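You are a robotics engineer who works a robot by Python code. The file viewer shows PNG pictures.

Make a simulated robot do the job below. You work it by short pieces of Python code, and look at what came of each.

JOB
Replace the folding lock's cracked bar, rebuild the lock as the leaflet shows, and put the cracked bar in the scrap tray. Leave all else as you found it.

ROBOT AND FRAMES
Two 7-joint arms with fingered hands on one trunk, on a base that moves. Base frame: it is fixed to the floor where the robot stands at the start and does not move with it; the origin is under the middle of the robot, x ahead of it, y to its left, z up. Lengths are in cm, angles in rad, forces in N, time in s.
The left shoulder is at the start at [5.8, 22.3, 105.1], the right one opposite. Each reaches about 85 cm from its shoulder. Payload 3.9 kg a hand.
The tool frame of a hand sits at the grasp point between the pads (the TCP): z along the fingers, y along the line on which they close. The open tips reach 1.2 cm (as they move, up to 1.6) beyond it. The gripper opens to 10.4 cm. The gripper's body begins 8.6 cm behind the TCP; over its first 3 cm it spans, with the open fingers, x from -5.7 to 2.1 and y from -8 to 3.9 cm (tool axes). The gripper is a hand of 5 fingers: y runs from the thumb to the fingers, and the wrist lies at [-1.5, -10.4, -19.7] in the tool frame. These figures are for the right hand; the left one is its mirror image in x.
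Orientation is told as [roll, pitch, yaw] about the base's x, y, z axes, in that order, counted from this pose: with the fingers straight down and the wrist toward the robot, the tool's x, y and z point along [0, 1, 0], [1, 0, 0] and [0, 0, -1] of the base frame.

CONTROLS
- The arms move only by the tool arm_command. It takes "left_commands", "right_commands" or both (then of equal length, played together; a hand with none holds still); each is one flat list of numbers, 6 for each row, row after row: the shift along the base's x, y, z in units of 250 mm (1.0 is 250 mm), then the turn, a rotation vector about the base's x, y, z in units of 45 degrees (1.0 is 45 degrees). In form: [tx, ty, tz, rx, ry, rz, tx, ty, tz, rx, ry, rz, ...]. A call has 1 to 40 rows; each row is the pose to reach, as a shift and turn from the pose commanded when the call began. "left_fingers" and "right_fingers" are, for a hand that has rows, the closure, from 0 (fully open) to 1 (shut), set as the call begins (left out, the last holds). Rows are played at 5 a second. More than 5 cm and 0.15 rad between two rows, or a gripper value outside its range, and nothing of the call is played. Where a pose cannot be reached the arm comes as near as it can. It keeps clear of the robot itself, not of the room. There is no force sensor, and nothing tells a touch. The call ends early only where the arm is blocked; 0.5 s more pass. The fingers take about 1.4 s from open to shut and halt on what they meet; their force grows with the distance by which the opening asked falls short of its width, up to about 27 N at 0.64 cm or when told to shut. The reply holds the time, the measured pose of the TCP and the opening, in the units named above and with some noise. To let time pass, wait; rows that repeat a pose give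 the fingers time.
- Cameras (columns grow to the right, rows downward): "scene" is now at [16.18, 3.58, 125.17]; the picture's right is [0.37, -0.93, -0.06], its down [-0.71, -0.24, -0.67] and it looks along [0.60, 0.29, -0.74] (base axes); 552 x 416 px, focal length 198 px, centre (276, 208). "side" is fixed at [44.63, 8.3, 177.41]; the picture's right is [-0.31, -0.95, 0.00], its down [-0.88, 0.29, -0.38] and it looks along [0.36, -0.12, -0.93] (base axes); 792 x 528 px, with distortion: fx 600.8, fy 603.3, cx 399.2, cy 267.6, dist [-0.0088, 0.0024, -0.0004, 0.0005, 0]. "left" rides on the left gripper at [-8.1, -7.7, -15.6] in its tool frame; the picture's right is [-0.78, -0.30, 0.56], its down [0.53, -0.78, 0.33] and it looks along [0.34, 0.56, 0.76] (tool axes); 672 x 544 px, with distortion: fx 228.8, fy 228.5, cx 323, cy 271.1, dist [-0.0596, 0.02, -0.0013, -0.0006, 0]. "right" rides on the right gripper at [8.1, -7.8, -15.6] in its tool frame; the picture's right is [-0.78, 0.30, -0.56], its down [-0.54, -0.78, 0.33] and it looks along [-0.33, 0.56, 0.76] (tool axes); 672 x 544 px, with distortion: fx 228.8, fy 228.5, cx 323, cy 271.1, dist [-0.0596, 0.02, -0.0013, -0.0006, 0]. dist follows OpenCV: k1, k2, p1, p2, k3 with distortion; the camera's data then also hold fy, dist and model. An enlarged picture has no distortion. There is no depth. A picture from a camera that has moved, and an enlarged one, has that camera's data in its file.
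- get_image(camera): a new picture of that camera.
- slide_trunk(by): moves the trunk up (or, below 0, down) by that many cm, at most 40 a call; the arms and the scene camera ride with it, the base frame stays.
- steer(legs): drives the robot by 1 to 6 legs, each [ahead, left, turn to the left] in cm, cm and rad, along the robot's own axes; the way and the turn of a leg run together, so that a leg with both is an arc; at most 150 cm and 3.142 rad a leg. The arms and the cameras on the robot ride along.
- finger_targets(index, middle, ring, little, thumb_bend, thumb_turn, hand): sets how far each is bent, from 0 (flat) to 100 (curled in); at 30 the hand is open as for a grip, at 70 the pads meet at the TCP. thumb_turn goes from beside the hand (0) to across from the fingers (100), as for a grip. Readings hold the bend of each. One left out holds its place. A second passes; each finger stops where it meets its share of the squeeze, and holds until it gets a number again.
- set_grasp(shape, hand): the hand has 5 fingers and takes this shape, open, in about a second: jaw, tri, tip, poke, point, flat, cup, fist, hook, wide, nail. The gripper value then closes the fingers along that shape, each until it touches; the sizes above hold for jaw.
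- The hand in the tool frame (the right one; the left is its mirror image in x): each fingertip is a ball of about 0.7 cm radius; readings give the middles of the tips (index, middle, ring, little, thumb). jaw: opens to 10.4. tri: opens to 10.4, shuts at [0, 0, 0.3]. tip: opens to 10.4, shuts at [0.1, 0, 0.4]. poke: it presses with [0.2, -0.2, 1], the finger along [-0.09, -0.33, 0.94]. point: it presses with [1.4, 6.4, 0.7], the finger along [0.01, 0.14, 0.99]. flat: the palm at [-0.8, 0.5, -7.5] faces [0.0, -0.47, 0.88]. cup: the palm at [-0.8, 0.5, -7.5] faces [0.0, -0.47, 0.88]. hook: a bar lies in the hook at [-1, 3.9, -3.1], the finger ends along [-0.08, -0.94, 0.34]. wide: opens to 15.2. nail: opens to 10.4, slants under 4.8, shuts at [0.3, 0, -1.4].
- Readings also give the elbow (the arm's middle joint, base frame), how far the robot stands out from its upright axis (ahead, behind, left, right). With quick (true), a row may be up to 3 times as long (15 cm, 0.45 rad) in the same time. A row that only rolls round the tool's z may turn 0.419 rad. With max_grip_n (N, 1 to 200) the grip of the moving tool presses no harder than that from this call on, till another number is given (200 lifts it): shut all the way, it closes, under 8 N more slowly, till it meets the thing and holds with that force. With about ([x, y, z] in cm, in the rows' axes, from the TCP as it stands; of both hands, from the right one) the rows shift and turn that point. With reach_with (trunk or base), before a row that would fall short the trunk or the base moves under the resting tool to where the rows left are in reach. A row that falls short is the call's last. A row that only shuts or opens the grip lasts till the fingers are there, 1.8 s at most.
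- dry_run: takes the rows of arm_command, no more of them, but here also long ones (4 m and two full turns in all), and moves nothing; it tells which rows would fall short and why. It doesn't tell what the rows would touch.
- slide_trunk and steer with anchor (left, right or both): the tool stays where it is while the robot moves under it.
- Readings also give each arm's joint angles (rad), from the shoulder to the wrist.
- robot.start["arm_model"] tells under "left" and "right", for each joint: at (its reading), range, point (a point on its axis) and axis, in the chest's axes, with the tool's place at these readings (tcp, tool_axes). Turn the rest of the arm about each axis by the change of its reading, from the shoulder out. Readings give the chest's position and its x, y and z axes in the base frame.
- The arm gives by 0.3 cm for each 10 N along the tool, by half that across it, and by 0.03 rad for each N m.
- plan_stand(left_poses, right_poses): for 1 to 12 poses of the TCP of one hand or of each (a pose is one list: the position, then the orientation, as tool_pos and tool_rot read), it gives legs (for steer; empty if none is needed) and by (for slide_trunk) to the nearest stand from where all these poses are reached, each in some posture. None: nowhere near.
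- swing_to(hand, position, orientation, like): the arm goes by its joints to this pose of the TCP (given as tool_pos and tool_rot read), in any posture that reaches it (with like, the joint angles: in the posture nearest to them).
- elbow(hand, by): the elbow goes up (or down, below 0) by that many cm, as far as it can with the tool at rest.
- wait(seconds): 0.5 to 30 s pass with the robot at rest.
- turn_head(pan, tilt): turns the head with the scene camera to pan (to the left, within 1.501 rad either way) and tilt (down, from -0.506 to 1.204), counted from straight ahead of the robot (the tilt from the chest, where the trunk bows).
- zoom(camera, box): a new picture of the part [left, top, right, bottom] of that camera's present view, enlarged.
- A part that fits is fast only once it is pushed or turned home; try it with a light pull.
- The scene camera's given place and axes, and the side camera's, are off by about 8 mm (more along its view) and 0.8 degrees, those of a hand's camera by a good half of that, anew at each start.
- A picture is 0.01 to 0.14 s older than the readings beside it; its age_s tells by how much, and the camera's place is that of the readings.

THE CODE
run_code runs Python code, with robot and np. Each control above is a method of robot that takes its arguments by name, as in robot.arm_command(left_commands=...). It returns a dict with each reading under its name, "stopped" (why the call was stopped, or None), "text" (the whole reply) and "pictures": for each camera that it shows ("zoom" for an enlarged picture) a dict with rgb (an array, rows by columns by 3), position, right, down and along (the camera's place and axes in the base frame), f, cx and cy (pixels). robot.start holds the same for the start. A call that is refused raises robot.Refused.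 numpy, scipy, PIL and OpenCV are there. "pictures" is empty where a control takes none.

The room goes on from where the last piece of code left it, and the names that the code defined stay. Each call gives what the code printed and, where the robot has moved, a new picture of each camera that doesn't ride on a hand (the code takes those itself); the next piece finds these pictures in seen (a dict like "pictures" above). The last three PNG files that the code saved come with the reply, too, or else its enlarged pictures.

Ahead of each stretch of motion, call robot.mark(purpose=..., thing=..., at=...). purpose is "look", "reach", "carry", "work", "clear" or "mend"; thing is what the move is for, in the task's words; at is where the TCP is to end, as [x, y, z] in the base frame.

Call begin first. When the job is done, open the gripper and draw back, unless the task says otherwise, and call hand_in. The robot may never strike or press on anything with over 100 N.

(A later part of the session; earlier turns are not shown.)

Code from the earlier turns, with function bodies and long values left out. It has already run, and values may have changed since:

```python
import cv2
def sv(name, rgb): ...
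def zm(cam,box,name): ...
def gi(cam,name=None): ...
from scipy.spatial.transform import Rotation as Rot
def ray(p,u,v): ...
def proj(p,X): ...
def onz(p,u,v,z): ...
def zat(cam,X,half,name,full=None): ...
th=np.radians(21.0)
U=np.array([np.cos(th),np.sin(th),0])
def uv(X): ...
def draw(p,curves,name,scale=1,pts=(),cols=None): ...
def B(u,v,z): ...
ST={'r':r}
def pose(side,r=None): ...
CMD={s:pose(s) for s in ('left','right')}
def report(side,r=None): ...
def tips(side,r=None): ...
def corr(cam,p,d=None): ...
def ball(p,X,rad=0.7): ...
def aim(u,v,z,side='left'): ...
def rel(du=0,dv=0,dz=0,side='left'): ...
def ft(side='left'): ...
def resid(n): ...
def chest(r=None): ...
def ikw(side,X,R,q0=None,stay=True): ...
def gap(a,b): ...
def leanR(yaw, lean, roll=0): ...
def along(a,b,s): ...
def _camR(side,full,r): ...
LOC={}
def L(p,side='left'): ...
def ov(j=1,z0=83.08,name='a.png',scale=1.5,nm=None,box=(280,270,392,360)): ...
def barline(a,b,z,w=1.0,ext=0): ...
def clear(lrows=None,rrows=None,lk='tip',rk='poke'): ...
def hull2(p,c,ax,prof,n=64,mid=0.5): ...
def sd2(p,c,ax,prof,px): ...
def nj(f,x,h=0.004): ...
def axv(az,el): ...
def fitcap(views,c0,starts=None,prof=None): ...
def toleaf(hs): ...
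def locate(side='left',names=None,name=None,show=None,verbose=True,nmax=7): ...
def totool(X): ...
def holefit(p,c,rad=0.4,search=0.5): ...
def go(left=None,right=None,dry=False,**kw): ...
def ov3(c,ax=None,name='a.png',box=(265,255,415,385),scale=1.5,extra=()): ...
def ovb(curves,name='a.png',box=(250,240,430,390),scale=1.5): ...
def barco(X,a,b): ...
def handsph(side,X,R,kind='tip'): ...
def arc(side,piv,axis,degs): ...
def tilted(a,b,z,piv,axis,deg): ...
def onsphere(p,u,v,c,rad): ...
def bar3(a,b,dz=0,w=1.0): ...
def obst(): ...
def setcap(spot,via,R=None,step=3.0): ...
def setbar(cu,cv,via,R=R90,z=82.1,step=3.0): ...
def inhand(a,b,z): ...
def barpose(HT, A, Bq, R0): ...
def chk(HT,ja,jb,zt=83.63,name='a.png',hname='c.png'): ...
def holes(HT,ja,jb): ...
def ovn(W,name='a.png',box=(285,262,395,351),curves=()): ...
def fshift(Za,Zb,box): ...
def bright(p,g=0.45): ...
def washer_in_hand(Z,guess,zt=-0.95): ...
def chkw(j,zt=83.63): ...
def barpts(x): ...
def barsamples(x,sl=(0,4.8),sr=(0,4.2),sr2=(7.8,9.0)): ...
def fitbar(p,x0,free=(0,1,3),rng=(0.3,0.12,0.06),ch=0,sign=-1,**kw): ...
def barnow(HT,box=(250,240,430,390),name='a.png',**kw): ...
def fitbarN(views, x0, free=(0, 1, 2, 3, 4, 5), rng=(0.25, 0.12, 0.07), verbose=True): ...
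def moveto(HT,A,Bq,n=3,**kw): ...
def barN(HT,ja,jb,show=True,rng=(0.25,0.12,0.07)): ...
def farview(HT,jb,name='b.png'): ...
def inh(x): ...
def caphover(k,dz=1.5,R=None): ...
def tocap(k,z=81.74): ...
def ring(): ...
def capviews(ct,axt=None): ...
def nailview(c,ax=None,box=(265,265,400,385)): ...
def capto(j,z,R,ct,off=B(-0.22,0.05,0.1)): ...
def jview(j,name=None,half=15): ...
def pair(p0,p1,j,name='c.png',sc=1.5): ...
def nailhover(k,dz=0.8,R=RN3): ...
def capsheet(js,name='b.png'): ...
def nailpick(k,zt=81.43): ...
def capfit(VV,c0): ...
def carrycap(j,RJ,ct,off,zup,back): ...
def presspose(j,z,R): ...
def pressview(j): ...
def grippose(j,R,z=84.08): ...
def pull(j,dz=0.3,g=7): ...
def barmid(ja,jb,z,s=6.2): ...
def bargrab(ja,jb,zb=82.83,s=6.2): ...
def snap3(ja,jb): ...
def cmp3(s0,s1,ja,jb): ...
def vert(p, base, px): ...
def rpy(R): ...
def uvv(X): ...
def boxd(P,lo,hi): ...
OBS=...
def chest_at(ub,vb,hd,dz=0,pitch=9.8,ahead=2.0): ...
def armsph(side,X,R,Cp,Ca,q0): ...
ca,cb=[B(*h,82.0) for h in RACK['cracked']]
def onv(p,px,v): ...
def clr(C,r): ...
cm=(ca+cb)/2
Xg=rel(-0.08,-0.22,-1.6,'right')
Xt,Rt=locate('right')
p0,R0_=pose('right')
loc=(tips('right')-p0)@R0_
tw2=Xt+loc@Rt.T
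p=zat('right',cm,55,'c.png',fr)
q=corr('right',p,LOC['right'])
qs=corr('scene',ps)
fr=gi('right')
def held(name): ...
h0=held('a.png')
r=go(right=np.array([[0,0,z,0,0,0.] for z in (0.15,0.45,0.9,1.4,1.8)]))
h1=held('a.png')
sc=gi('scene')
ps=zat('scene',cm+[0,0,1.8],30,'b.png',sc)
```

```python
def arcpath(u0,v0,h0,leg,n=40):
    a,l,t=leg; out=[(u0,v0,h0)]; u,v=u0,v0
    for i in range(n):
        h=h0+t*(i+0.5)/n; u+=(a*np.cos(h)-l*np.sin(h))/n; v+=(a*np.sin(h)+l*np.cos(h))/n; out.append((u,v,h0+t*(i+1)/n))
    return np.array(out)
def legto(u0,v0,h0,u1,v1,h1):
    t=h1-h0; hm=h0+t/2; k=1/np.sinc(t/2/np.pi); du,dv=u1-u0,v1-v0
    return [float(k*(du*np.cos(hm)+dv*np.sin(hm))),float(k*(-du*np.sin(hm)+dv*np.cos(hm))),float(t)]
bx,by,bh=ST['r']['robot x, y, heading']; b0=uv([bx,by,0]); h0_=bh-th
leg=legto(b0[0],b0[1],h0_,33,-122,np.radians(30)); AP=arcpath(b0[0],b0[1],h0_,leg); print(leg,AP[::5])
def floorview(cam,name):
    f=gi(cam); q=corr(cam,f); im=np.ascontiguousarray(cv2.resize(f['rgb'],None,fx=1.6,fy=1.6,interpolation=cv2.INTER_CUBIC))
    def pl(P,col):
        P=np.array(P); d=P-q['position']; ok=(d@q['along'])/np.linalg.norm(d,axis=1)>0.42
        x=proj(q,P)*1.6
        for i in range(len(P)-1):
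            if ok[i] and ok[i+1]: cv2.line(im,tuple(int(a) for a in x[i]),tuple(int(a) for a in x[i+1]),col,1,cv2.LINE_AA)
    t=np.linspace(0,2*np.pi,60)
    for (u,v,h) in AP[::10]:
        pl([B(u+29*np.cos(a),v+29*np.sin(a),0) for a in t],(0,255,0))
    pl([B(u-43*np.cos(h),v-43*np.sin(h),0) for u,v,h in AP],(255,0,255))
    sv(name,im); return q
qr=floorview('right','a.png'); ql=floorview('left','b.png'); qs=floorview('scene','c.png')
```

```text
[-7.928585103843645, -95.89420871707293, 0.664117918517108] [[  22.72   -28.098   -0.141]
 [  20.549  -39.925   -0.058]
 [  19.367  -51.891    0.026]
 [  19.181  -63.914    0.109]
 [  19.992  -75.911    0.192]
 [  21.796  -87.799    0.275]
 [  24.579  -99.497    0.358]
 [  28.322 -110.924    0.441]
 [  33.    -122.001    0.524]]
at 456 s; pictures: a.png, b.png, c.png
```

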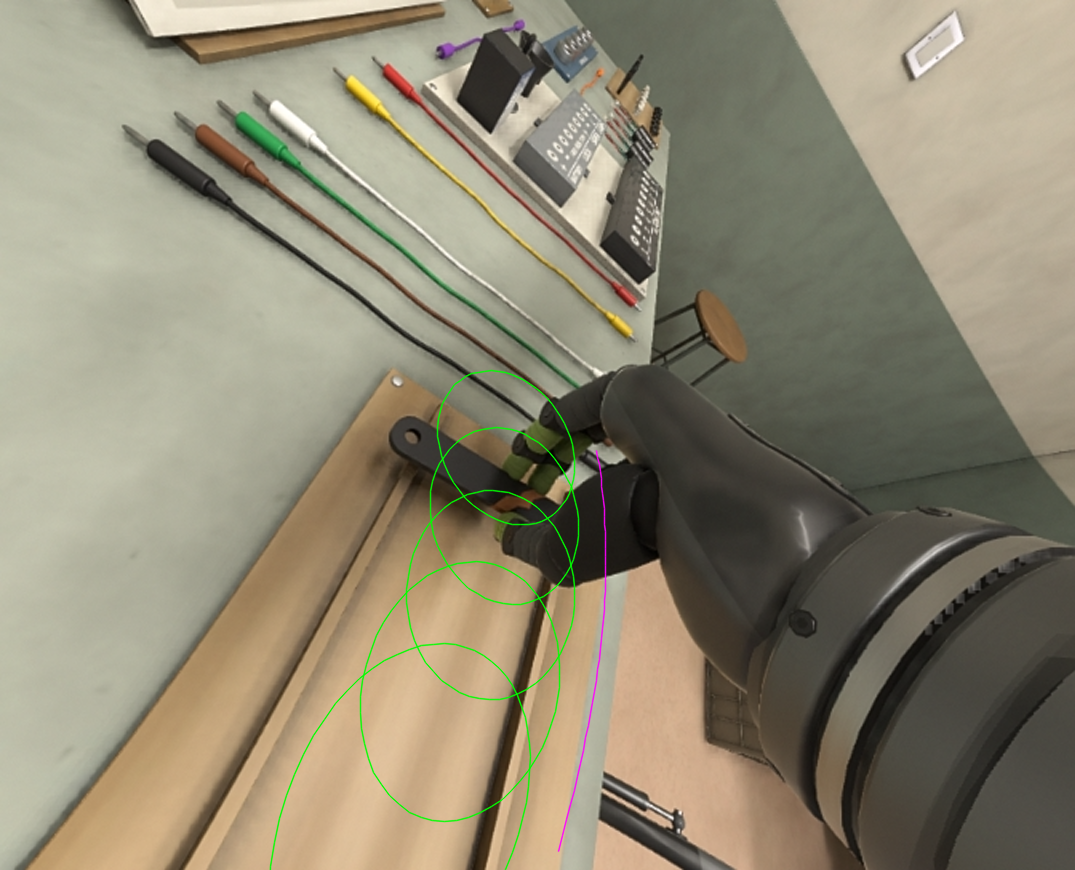

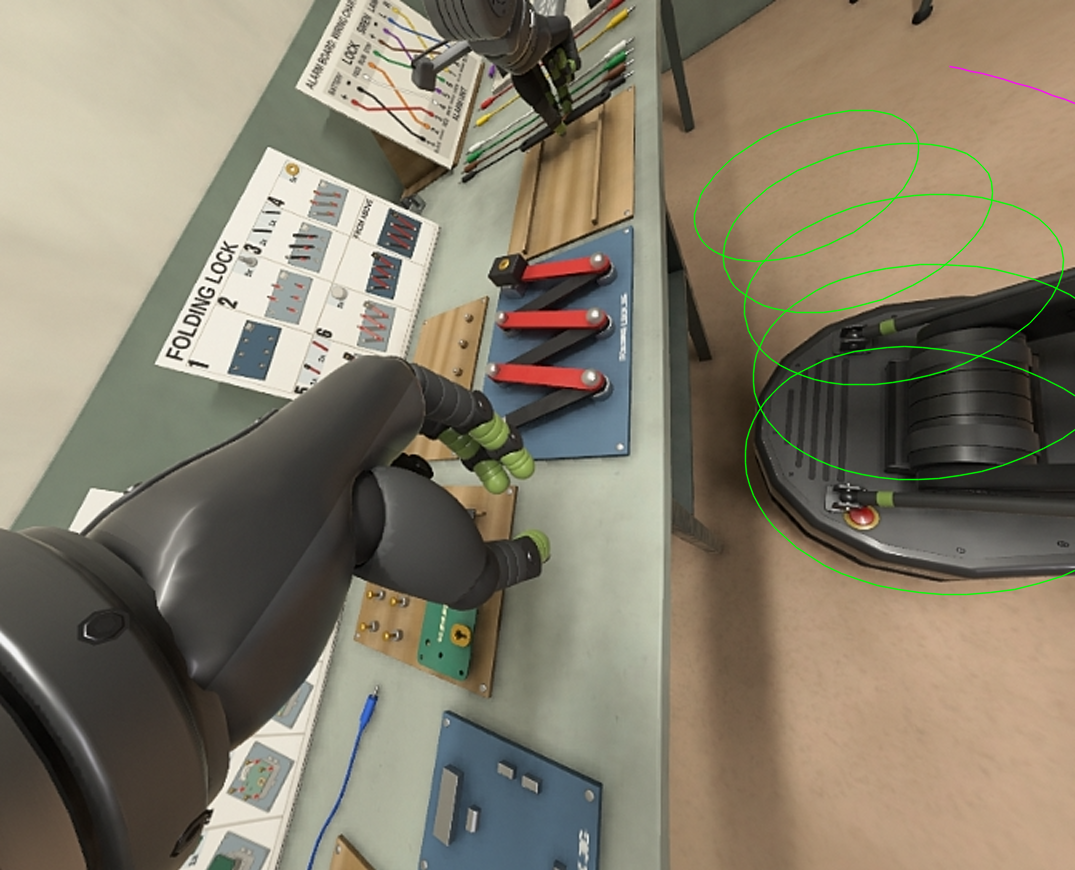

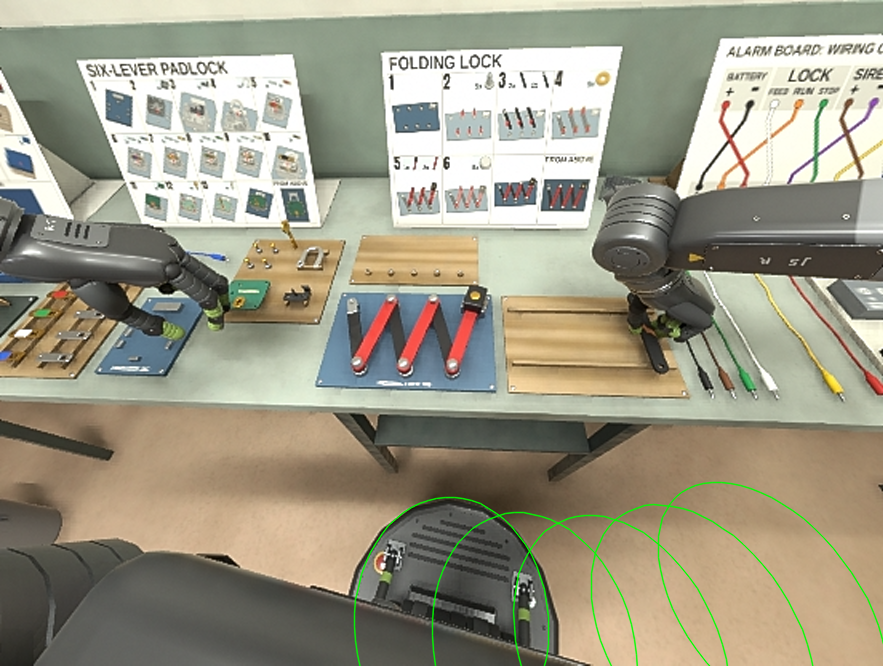

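```python
for px in [(707,740),(705,662),(765,762)]:
    print(px,[uv(onz(qr,px[0]/1.6,px[1]/1.6,z)) for z in (0,20)])
zm('right',[400,380,520,490],'a.png')
print('knee path',[(round(u-43*np.cos(h)),round(v-43*np.sin(h))) for u,v,h in AP[::5]])
# carry pose
Xc=B(60,-66,96); Rc=leanR(-42,0,0)
q_,e_,mg_,pts_=ikw('right',Xc,Rc); print(q_,e_,mg_,uv(pts_[3]))
def ride(X,k):
    d=uv(X)[:2]-AP[0,:2]; a=AP[k,2]-AP[0,2]; return AP[k,:2]+np.array([[np.cos(a),-np.sin(a)],[np.sin(a),np.cos(a)]])@d
print([ride(Xc,k).round(1) for k in range(0,41,5)])
print('elbow',[ride(pts_[3],k).round(1) for k in range(0,41,10)])
print('left',[ride(CMD['left'][0],k).round(1) for k in range(0,41,10)])
Cp,Ca=chest_at(33,-122,30)
for Xf,Rf in [(B(110,-136.8,81.5),leanR(5,-15,10)),(B(108,-138,92),leanR(5,-10,10)),(B(100,-143,96),leanR(3,-5,5)),(B(87,-129,96),leanR(-4,0,0))]:
    C,r_,q2,e2,mg2,pts2=armsph('right',Xf,Rf,Cp,Ca,q_); print(uv(Xf),q2,round(e2,3),round(mg2,2),uv(pts2[3]),clr(C,r_))
```

```text
(707, 740) [array([-84.861, -58.315,   0.   ]), array([-52.438, -56.411,  20.   ])]
(705, 662) [array([-83.23 , -84.531,   0.   ]), array([-51.135, -77.353,  20.   ])]
(765, 762) [array([-125.937,  -59.004,    0.   ]), array([-85.251, -56.962,  20.   ])]
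knee path [(-20, -22), (-22, -37), (-24, -53), (-24, -69), (-22, -84), (-20, -99), (-16, -115), (-11, -129), (-4, -144)]
[ 2.178  1.249 -1.641  2.293 -1.89   1.755 -1.602] 0.0032836578963282553 0.21995405908071763 [ 31.832 -82.708 110.088]
[array([ 60., -66.]), array([ 60.8, -74.6]), array([ 62.4, -83.1]), array([ 64.7, -91.5]), array([ 67.6, -99.6]), array([  71.2, -107.4]), array([  75.4, -115. ]), array([  80.3, -122.1]), array([  85.7, -128.9])]
elbow [array([ 31.8, -82.7]), array([  37.4, -104.2]), array([  46.4, -124.6]), array([  58.7, -143.1]), array([  73.8, -159.4])]
left [array([57. ,  1.5]), array([ 48.3, -17. ]), array([ 42.8, -36.8]), array([ 40.6, -57.1]), array([ 41.8, -77.6])]
[ 110.  -136.8   81.5] [ 1.608  1.095 -1.428  1.052 -1.629  1.143 -2.72 ] 0.003 0.28 [  77.717 -154.57   103.034] {'board': 2.61550906548736, 'plug': 3.8129718183516204, 'block': 5.7328495893426545, 'wall': 3.668514183033133, 'chart': 17.13348679996943}
[ 108. -138.   92.] [ 1.825  1.217 -1.437  1.261 -1.684  1.289 -2.618] 0.002 0.38 [  75.588 -157.916  106.348] {'board': 4.535467165721549, 'plug': 7.65711560308991, 'block': 8.090078500071694, 'wall': 6.199660583826028, 'chart': 20.69330690153282}
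[ 100. -143.   96.] [ 1.724  1.49  -1.192  1.701 -1.81   1.441 -2.46 ] 0.001 0.54 [  69.324 -164.381  105.626] {'board': 6.932781465947084, 'plug': 10.296606098498469, 'block': 11.70817660258246, 'wall': 14.451721946975308, 'chart': 28.606919119254705}
[  87. -129.   96.] [ 2.16   1.255 -1.631  2.259 -1.908  1.743 -1.638] 0.003 0.25 [  74.027 -159.376  109.774] {'board': 8.357090436970912, 'plug': 5.154213711857482, 'block': 11.82787098690966, 'wall': 27.82301181527846, 'chart': 20.28940110213919}
at 456 s; pictures: a.png
```

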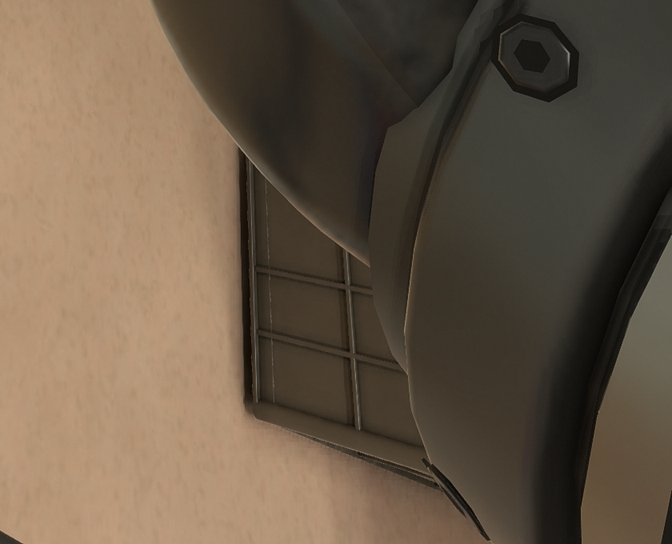

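```python
R0c=CMD['right'][1]
wp=[(rel(-0.5,-0.5,4,'right'),leanR(-85,1.5,0)),(B(59.5,-67,97),leanR(-42,0,0))]
go(right=wp,dry=True,step=1.6,rstep=0.075)
r=go(right=wp,step=1.6,rstep=0.075)
print(r['right_fingertips'],r['right_joint angles'],r['stands out'],uv(r['right_elbow']))
h2=held('a.png'); sv('a.png',np.hstack([h1,h2]))
robot.mark(purpose='look',thing='scrap tray',at=[float(x) for x in CMD['right'][0]])
r=robot.turn_head(pan=-0.7,tilt=0.6); ST['r']=r
sv('b.png',cv2.resize(gi('right')['rgb'],None,fx=1.6,fy=1.6,interpolation=cv2.INTER_CUBIC))
```

```text
15 rows: every row is in reach
right t 459.1 uvz [ 59.594 -66.954  97.23 ] yaw -41.9 err [0.094 0.046 0.23 ] [-0.002 -0.003  0.002] w 1.9 stop None
[[0.92, 1.59, 0.38], [-0.9, 1.61, 0.28], [-2.6, -0.42, -6.52], [-3.75, -0.59, -7.02], [0.04, -1.41, 0.27]] [2.552, 1.253, -2.021, 2.285, -1.827, 1.656, -1.621] [46.7, 42.4, 61.2, 60.0] [ 29.712 -82.433 113.25 ]
at 461 s; pictures: scene, side, a.png, b.png
```

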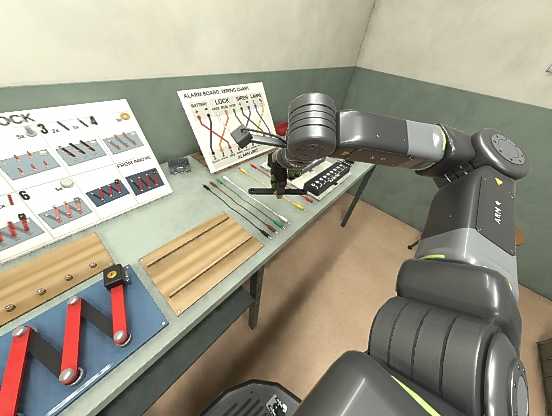

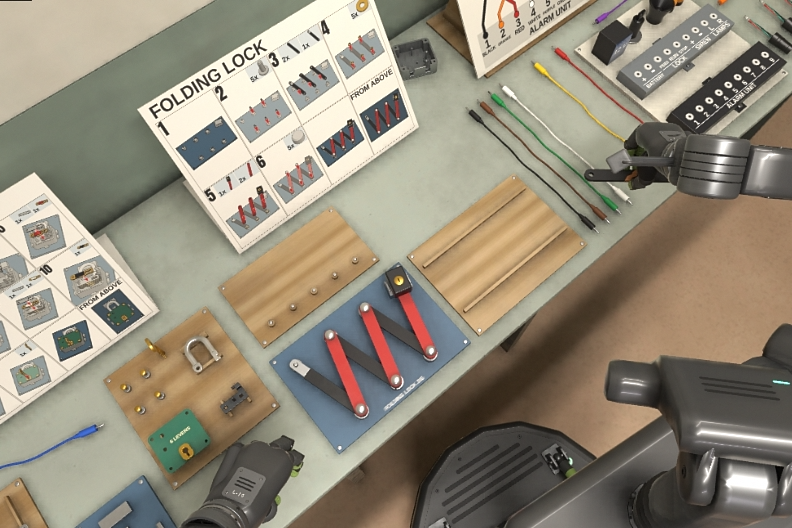

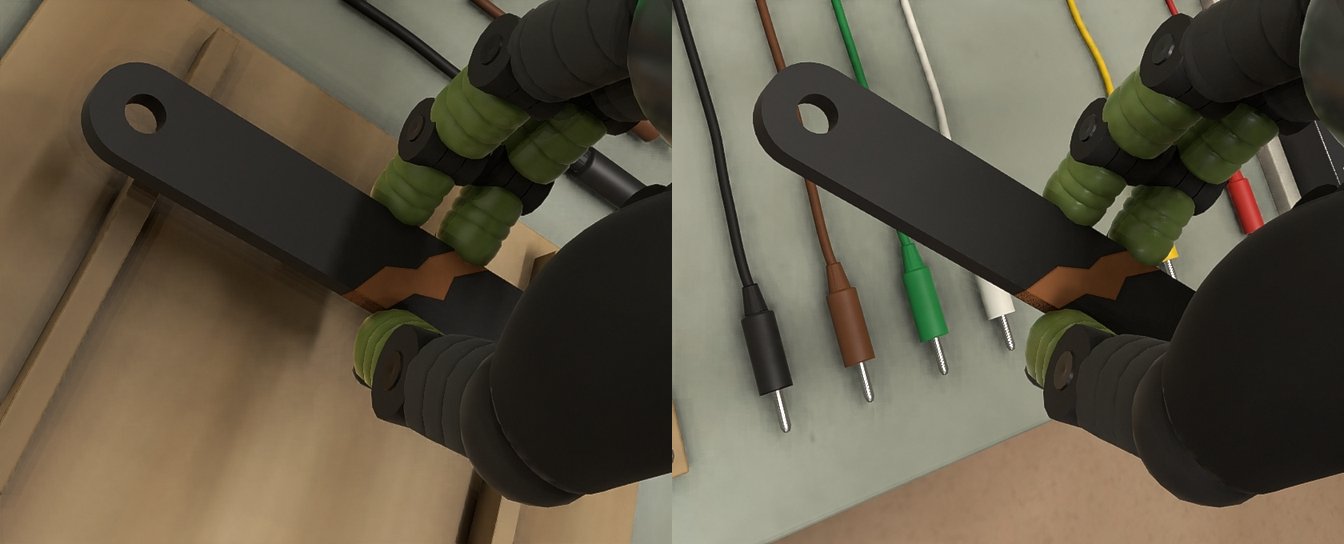

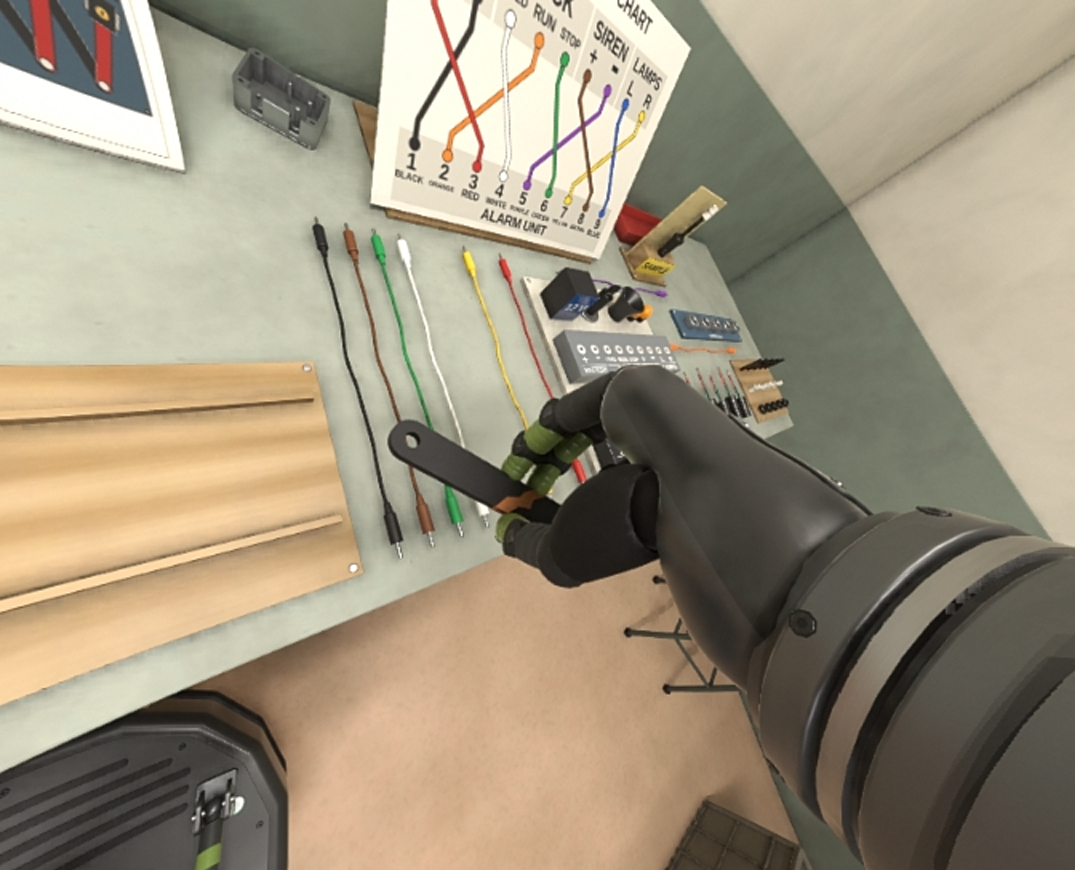

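```python
zm('right',[365,100,465,181],'a.png')
zm('right',[420,190,520,271],'b.png')
zm('scene',[255,105,315,150],'c.png')
```

```text
at 461 s; pictures: a.png, b.png, c.png
```

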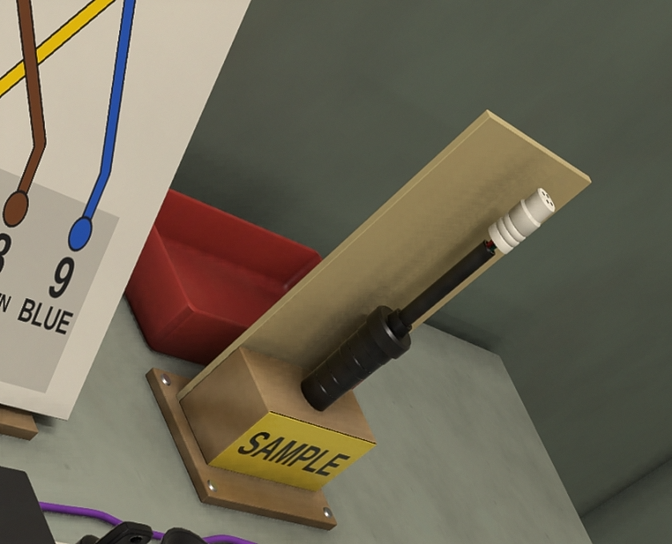

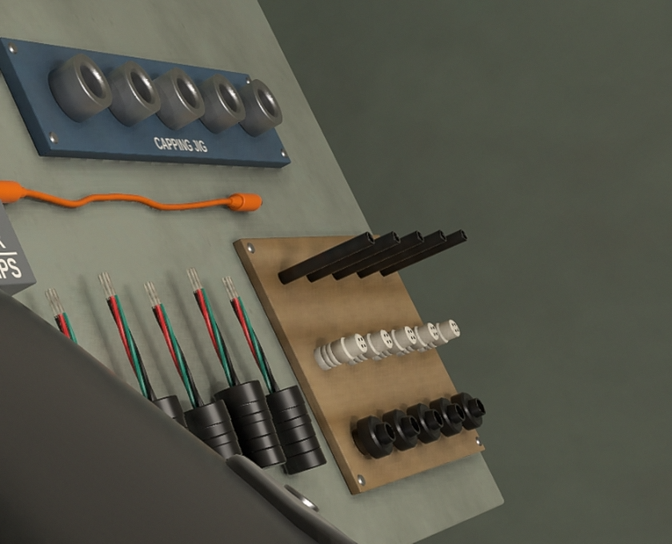

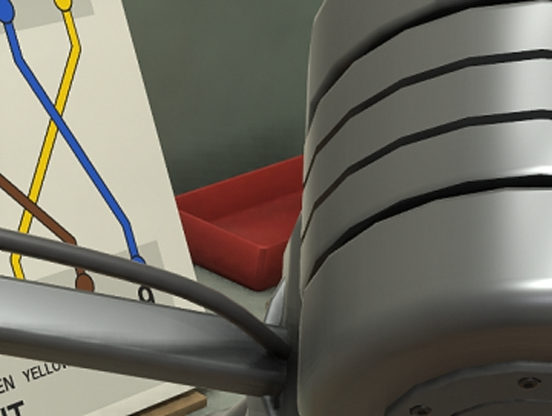

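```python
bx,by,bh=ST['r']['robot x, y, heading']; b0=uv([bx,by,0]); h0_=bh-th
leg=legto(b0[0],b0[1],h0_,33,-122,np.radians(30)); print(leg)
robot.mark(purpose='carry',thing='cracked bar',at=[float(x) for x in B(110,-136.8,81.5)])
old=(bx,by,bh); oldp={s:pose(s) for s in ('left','right')}
r=robot.steer(legs=[leg]); ST['r']=r
print(r['text'])
bx,by,bh=r['robot x, y, heading']; print(uv([bx,by,0]),np.degrees(bh-th))
Rz=Rot.from_rotvec([0,0,bh-old[2]]).as_matrix()
for s in CMD: CMD[s]=(Rz@(CMD[s][0]-[old[0],old[1],0])+[bx,by,0],Rz@CMD[s][1]); report(s)
h3=held('a.png'); sv('a.png',np.hstack([h2,h3]))
sv('b.png',cv2.resize(gi('right')['rgb'],None,fx=1.6,fy=1.6,interpolation=cv2.INTER_CUBIC))
```

```text
[-7.928585103843645, -95.89420871707293, 0.664117918517108]
t: 465.9
left_tool_pos: [67.38, -58.83, 97.13]
left_tool_rot: [0.005, -0.003, -0.022]
left_grip_width: 2.41
left_shape: tri
left_bend: [60.0, 60.0, 95.0, 96.0, 61.0, 100.0]
left_fingertips: [[-0.89, 1.88, 0.38], [0.79, 1.97, 0.37], [2.54, -0.69, -5.62], [3.63, -0.79, -6.22], [-0.12, -2.1, 0.24]]
left_joint angles: [1.826, 1.845, -1.175, 2.276, 2.128, -1.346, -0.398]
left_elbow: [32.12, -69.7, 105.11]
right_tool_pos: [127.19, -92.04, 97.12]
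right_tool_rot: [-0.005, -0.004, 0.292]
right_grip_width: 1.81
right_shape: tri
right_bend: [64.0, 64.0, 100.0, 100.0, 64.0, 100.0]
right_fingertips: [[0.96, 1.59, 0.31], [-0.86, 1.63, 0.28], [-2.6, -0.42, -6.52], [-3.75, -0.59, -7.02], [-0.02, -1.5, 0.29]]
right_joint angles: [2.552, 1.255, -2.021, 2.285, -1.826, 1.656, -1.621]
right_elbow: [124.63, -125.67, 113.13]
trunk travel left (down, up): [-17.6, 21.6]
robot x, y, heading: [74.34, -103.55, 0.886]
stands out: [46.7, 42.4, 61.2, 59.9]
chest position: [75.82, -101.93, 105.83]
chest axes: [[0.6276, 0.7608, -0.1653], [-0.7715, 0.6363, -0.001], [0.1044, 0.1281, 0.9863]]
head pan, tilt: [-0.7, 0.602]
[  32.293 -123.313    0.   ] 29.76406064859094
left t 465.9 uvz [ 41.822 -79.069  97.13 ] yaw -22.3 err [ 0.594 -0.156  0.13 ] [ 0.005 -0.003 -0.001] w 2.41 stop None
right t 465.9 uvz [  85.758 -131.508   97.12 ] yaw -4.3 err [ 0.557 -0.013  0.12 ] [-0.004 -0.005 -0.001] w 1.81 stop None
at 466 s; pictures: scene, side, a.png, b.png
```

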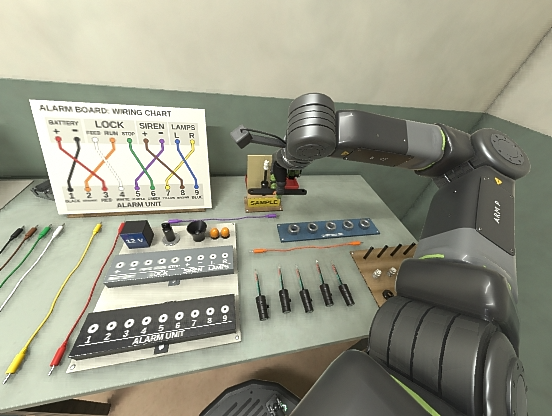

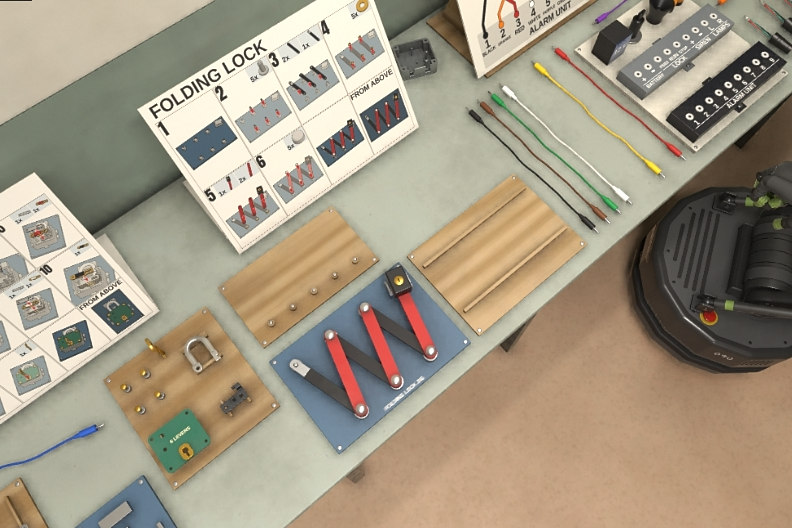

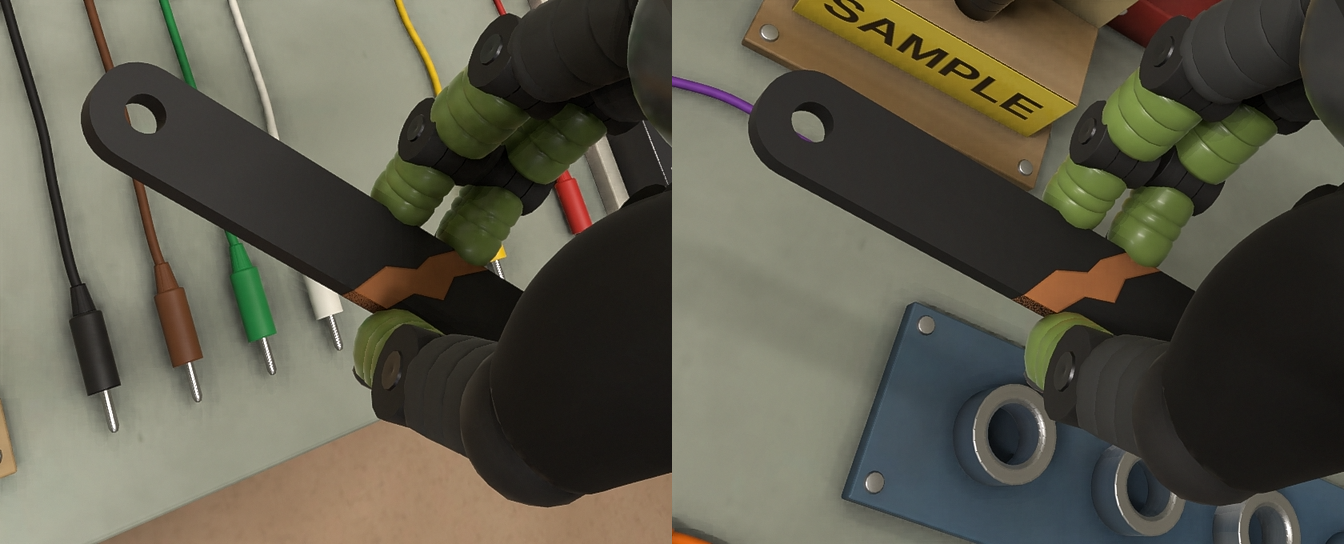

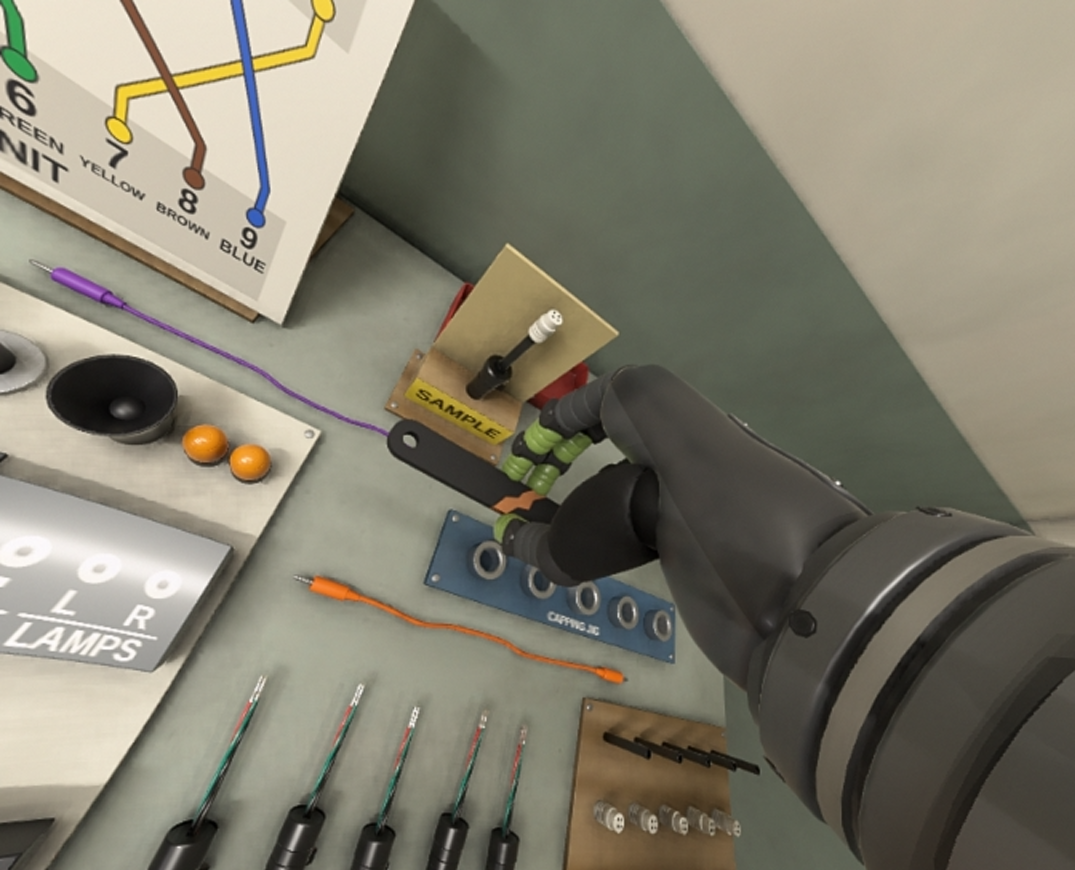

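```python
def boxlines(lo,hi):
    (a,b,c),(d,e,f)=lo,hi
    top=[B(a,b,f),B(d,b,f),B(d,e,f),B(a,e,f),B(a,b,f)]; bot=[B(a,b,c),B(d,b,c),B(d,e,c),B(a,e,c),B(a,b,c)]
    return [np.array(top),np.array(bot)]+[np.array([top[i],bot[i]]) for i in range(4)]
TR=((105.8,-144.8,80),(115,-125.3,82.8))
cur=boxlines(*TR); cur2=boxlines(*OBS['board'])
wl=[np.array([B(117.3,v,80) for v in np.linspace(-175,-110,20)])]
cols=[(0,255,0)]*6+[(255,255,0)]*6+[(0,255,255)]
Z={}
for cam,half,nm in (('right',75,'a.png'),('scene',50,'b.png'),('left',45,'c.png')):
    p=zat(cam,B(105,-134,87),half,nm); q=corr(cam,p); Z[cam]=q
    draw(q,cur+cur2+wl,nm,scale=1.5,cols=cols)
```

```text
at 466 s; pictures: a.png, b.png, c.png
```

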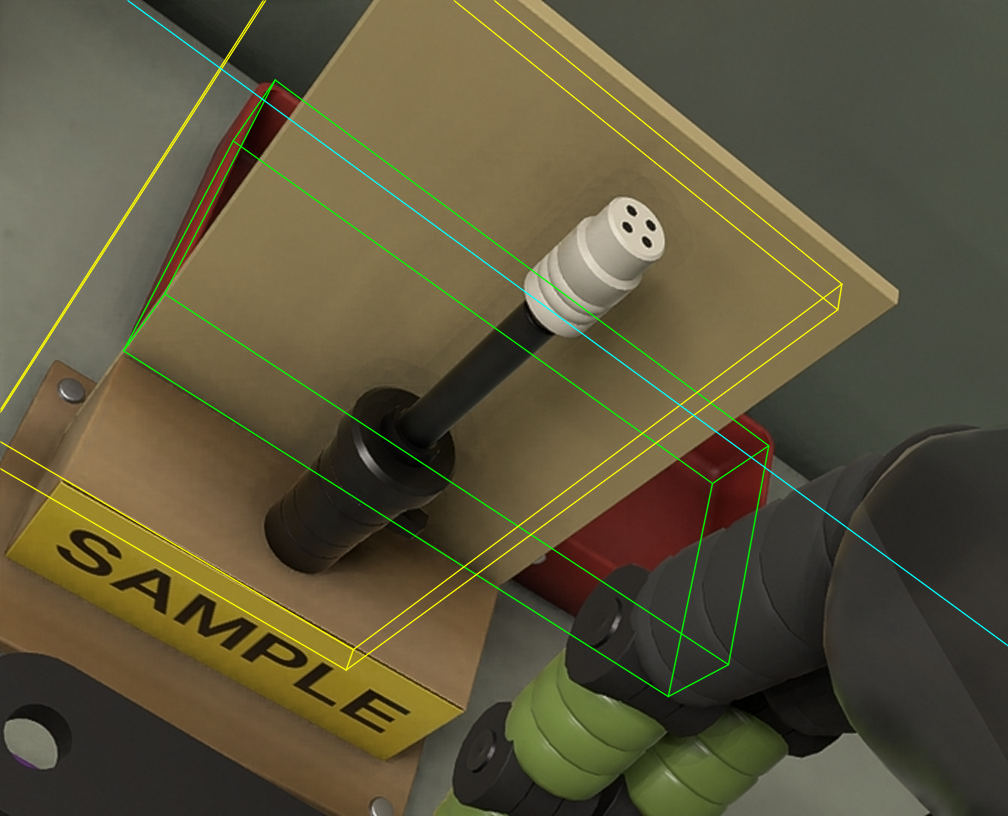

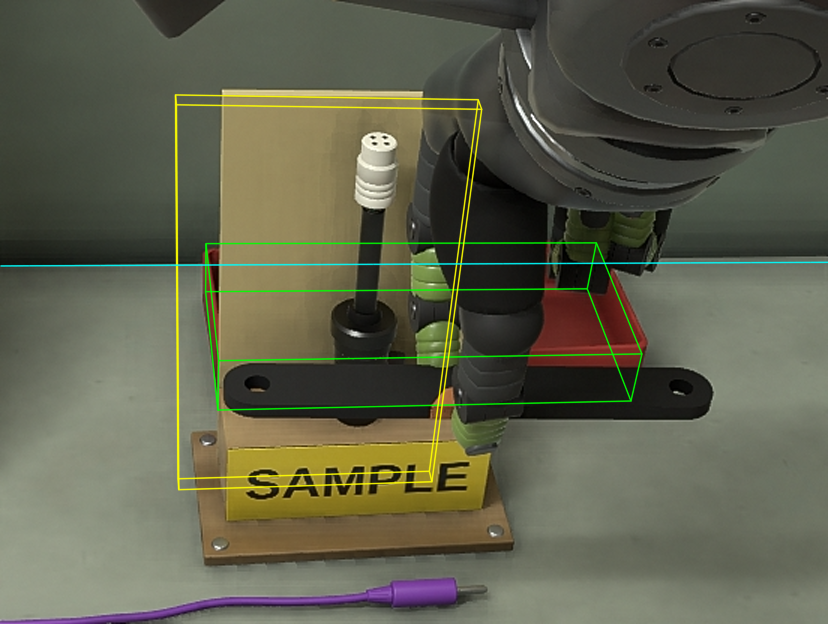

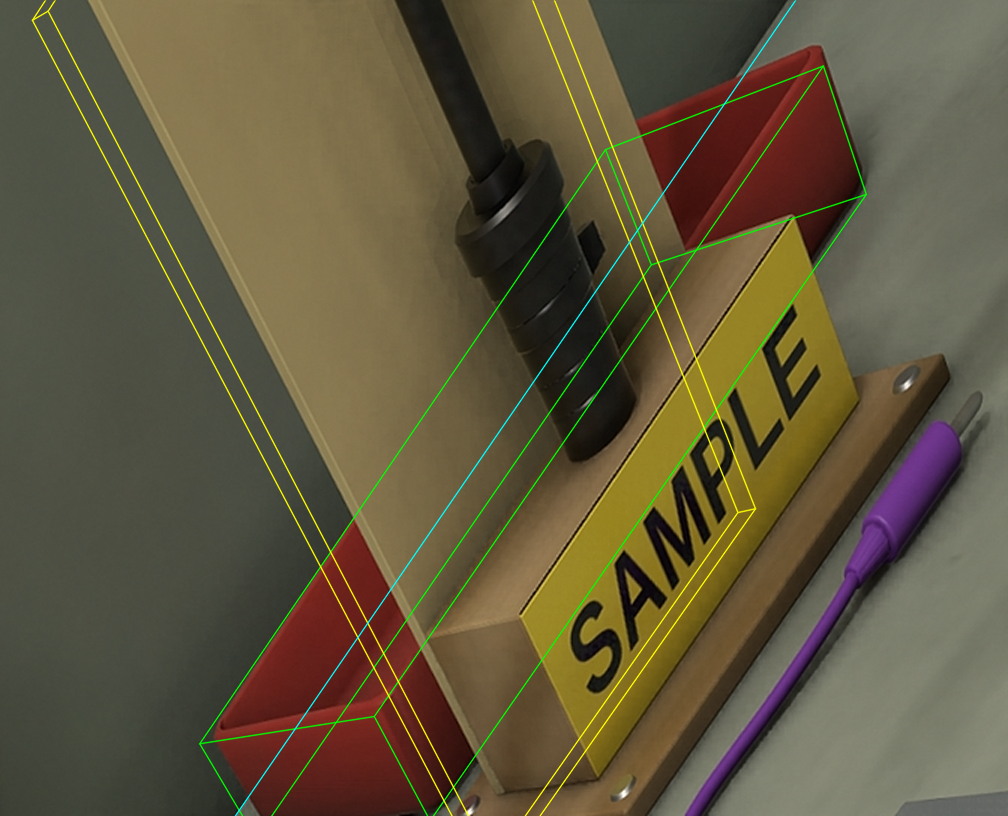

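```python
def tri3(obs):
    A=np.zeros((3,3)); b=np.zeros(3); Ls=[]
    for cam,(x,y) in obs.items():
        o,d=ray(Z[cam],x/1.5,y/1.5); d=d/np.linalg.norm(d); w={'right':1/30.,'scene':1/60.,'left':1/85.}[cam]**2
        M=np.eye(3)-np.outer(d,d); A+=w*M; b+=w*M@o; Ls.append((o,M))
    X=np.linalg.solve(A,b); return uv(X),[round(float(np.linalg.norm(M@(X-o))),2) for o,M in Ls]
print('block TFL',tri3({'right':(60,482),'scene':(227,448),'left':(521,616)}))
print('block TFR',tri3({'right':(466,708),'scene':(490,440),'left':(793,217)}))
print('junction L',tri3({'right':(128,350),'left':(432,636)}))
print('junction R',tri3({'right':(500,585),'left':(686,249)}))
print('plug top',tri3({'right':(637,228),'scene':(380,140)}))
print('screw FL',tri3({'scene':(219,544),'left':(623,788)}),'screw FR',tri3({'right':(379,806),'scene':(495,531),'left':(905,378)}),'BL',tri3({'right':(70,391),'scene':(207,439),'left':(468,806)}))
print('tray BL',tri3({'right':(265,82),'scene':(203,250),'left':(213,730)}))
print('tray FR',tri3({'scene':(647,347),'left':(818,45)}))
def onu(cam,x,y,u0):
    o,d=ray(Z[cam],x/1.5,y/1.5); return uv(o+d*(u0-o@U)/(d@U))
for u0 in (101.5,102,102.5,103): print(u0,'board TR',onu('right',897,303,u0),'TL',onu('scene',222,93,u0))
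for z in (82.8,83.2): print('tray BR',uv(onz(Z['right'],774/1.5,437/1.5,z)),'FL',uv(onz(Z['left'],378/1.5,705/1.5,z)))
print('bench back',uv(onz(Z['right'],140/1.5,0,80)),uv(onz(Z['right'],820/1.5,480/1.5,80)),uv(onz(Z['scene'],100/1.5,266/1.5,80)))
zat('scene',B(106,-140,82),16,'a.png'); zat('left',B(106,-141,82),14,'b.png')
```

```text
block TFL (array([  97.897, -125.028,   84.564]), [0.06, 0.08, 0.32])
block TFR (array([  98.346, -136.025,   84.359]), [0.06, 0.16, 0.38])
junction L (array([ 102.037, -125.014,   84.58 ]), [0.07, 0.54])
junction R (array([ 102.058, -135.853,   84.638]), [0.05, 0.37])
plug top (array([ 100.883, -130.714,   96.666]), [0.0, 0.01])
screw FL (array([  96.224, -124.739,   80.751]), [0.05, 0.1]) screw FR (array([  96.977, -136.334,   80.41 ]), [0.08, 0.16, 0.44]) BL (array([ 103.1  , -124.579,   80.704]), [0.06, 0.11, 0.31])
tray BL (array([ 114.056, -125.07 ,   83.23 ]), [0.07, 0.14, 0.31])
tray FR (array([ 105.94 , -145.01 ,   83.116]), [0.02, 0.05])
101.5 board TR [ 101.5   -135.467   98.425] TL [ 101.5   -124.959   98.143]
102 board TR [ 102.    -135.753   98.109] TL [ 102.    -124.996   97.87 ]
102.5 board TR [ 102.5   -136.038   97.793] TL [ 102.5   -125.033   97.598]
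103 board TR [ 103.    -136.323   97.477] TL [ 103.    -125.07    97.325]
tray BR [ 115.521 -144.948   82.8  ] FL [ 106.031 -125.679   82.8  ]
tray BR [ 115.03  -144.649   83.2  ] FL [ 105.007 -125.097   83.2  ]
bench back [ 117.644 -121.057   80.   ] [ 118.558 -149.484   80.   ] [ 117.259 -120.246   80.   ]
at 466 s; pictures: a.png, b.png
```

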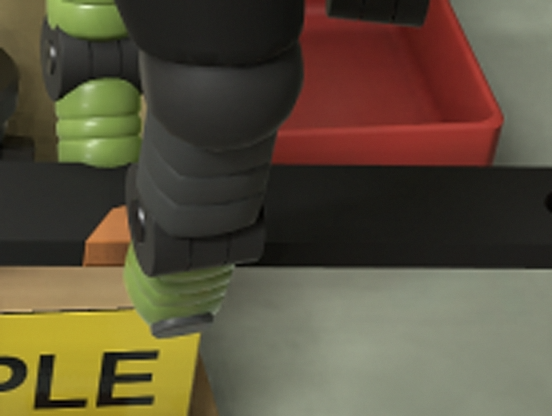

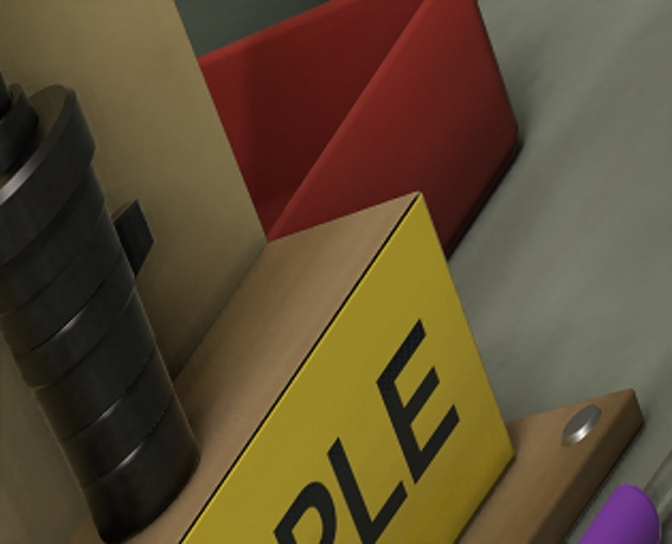

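```python
OBS={'board':((101.9,-136.2,80),(102.8,-124.8,98.2)),'plug':((99.4,-132.1,80),(102,-129.3,96.9)),'block':((97.8,-136.2,80),(102.4,-124.8,84.7)),'wall':((118.8,-300,0),(130,0,300))}
X0,R0_=pose('right'); Cp,Ca=chest(); q0=np.array(ST['r']['right_joint angles'])
C,r_,q2,e2,mg2,pts2=armsph('right',X0,R0_,Cp,Ca,q0)
Cw=np.array([B(*c) for c in C])
for cam,half,nm in (('scene',75,'a.png'),('left',90,'b.png')):
    p=zat(cam,X0+[0,0,11]+B(-5,0,0),half,nm); q=corr(cam,p)
    draw(q,[ball(q,c,rr) for c,rr in zip(Cw[:-12],r_[:-12])],nm,scale=1.6,cols=[(0,255,0)])
```

```text
at 466 s; pictures: a.png, b.png
```

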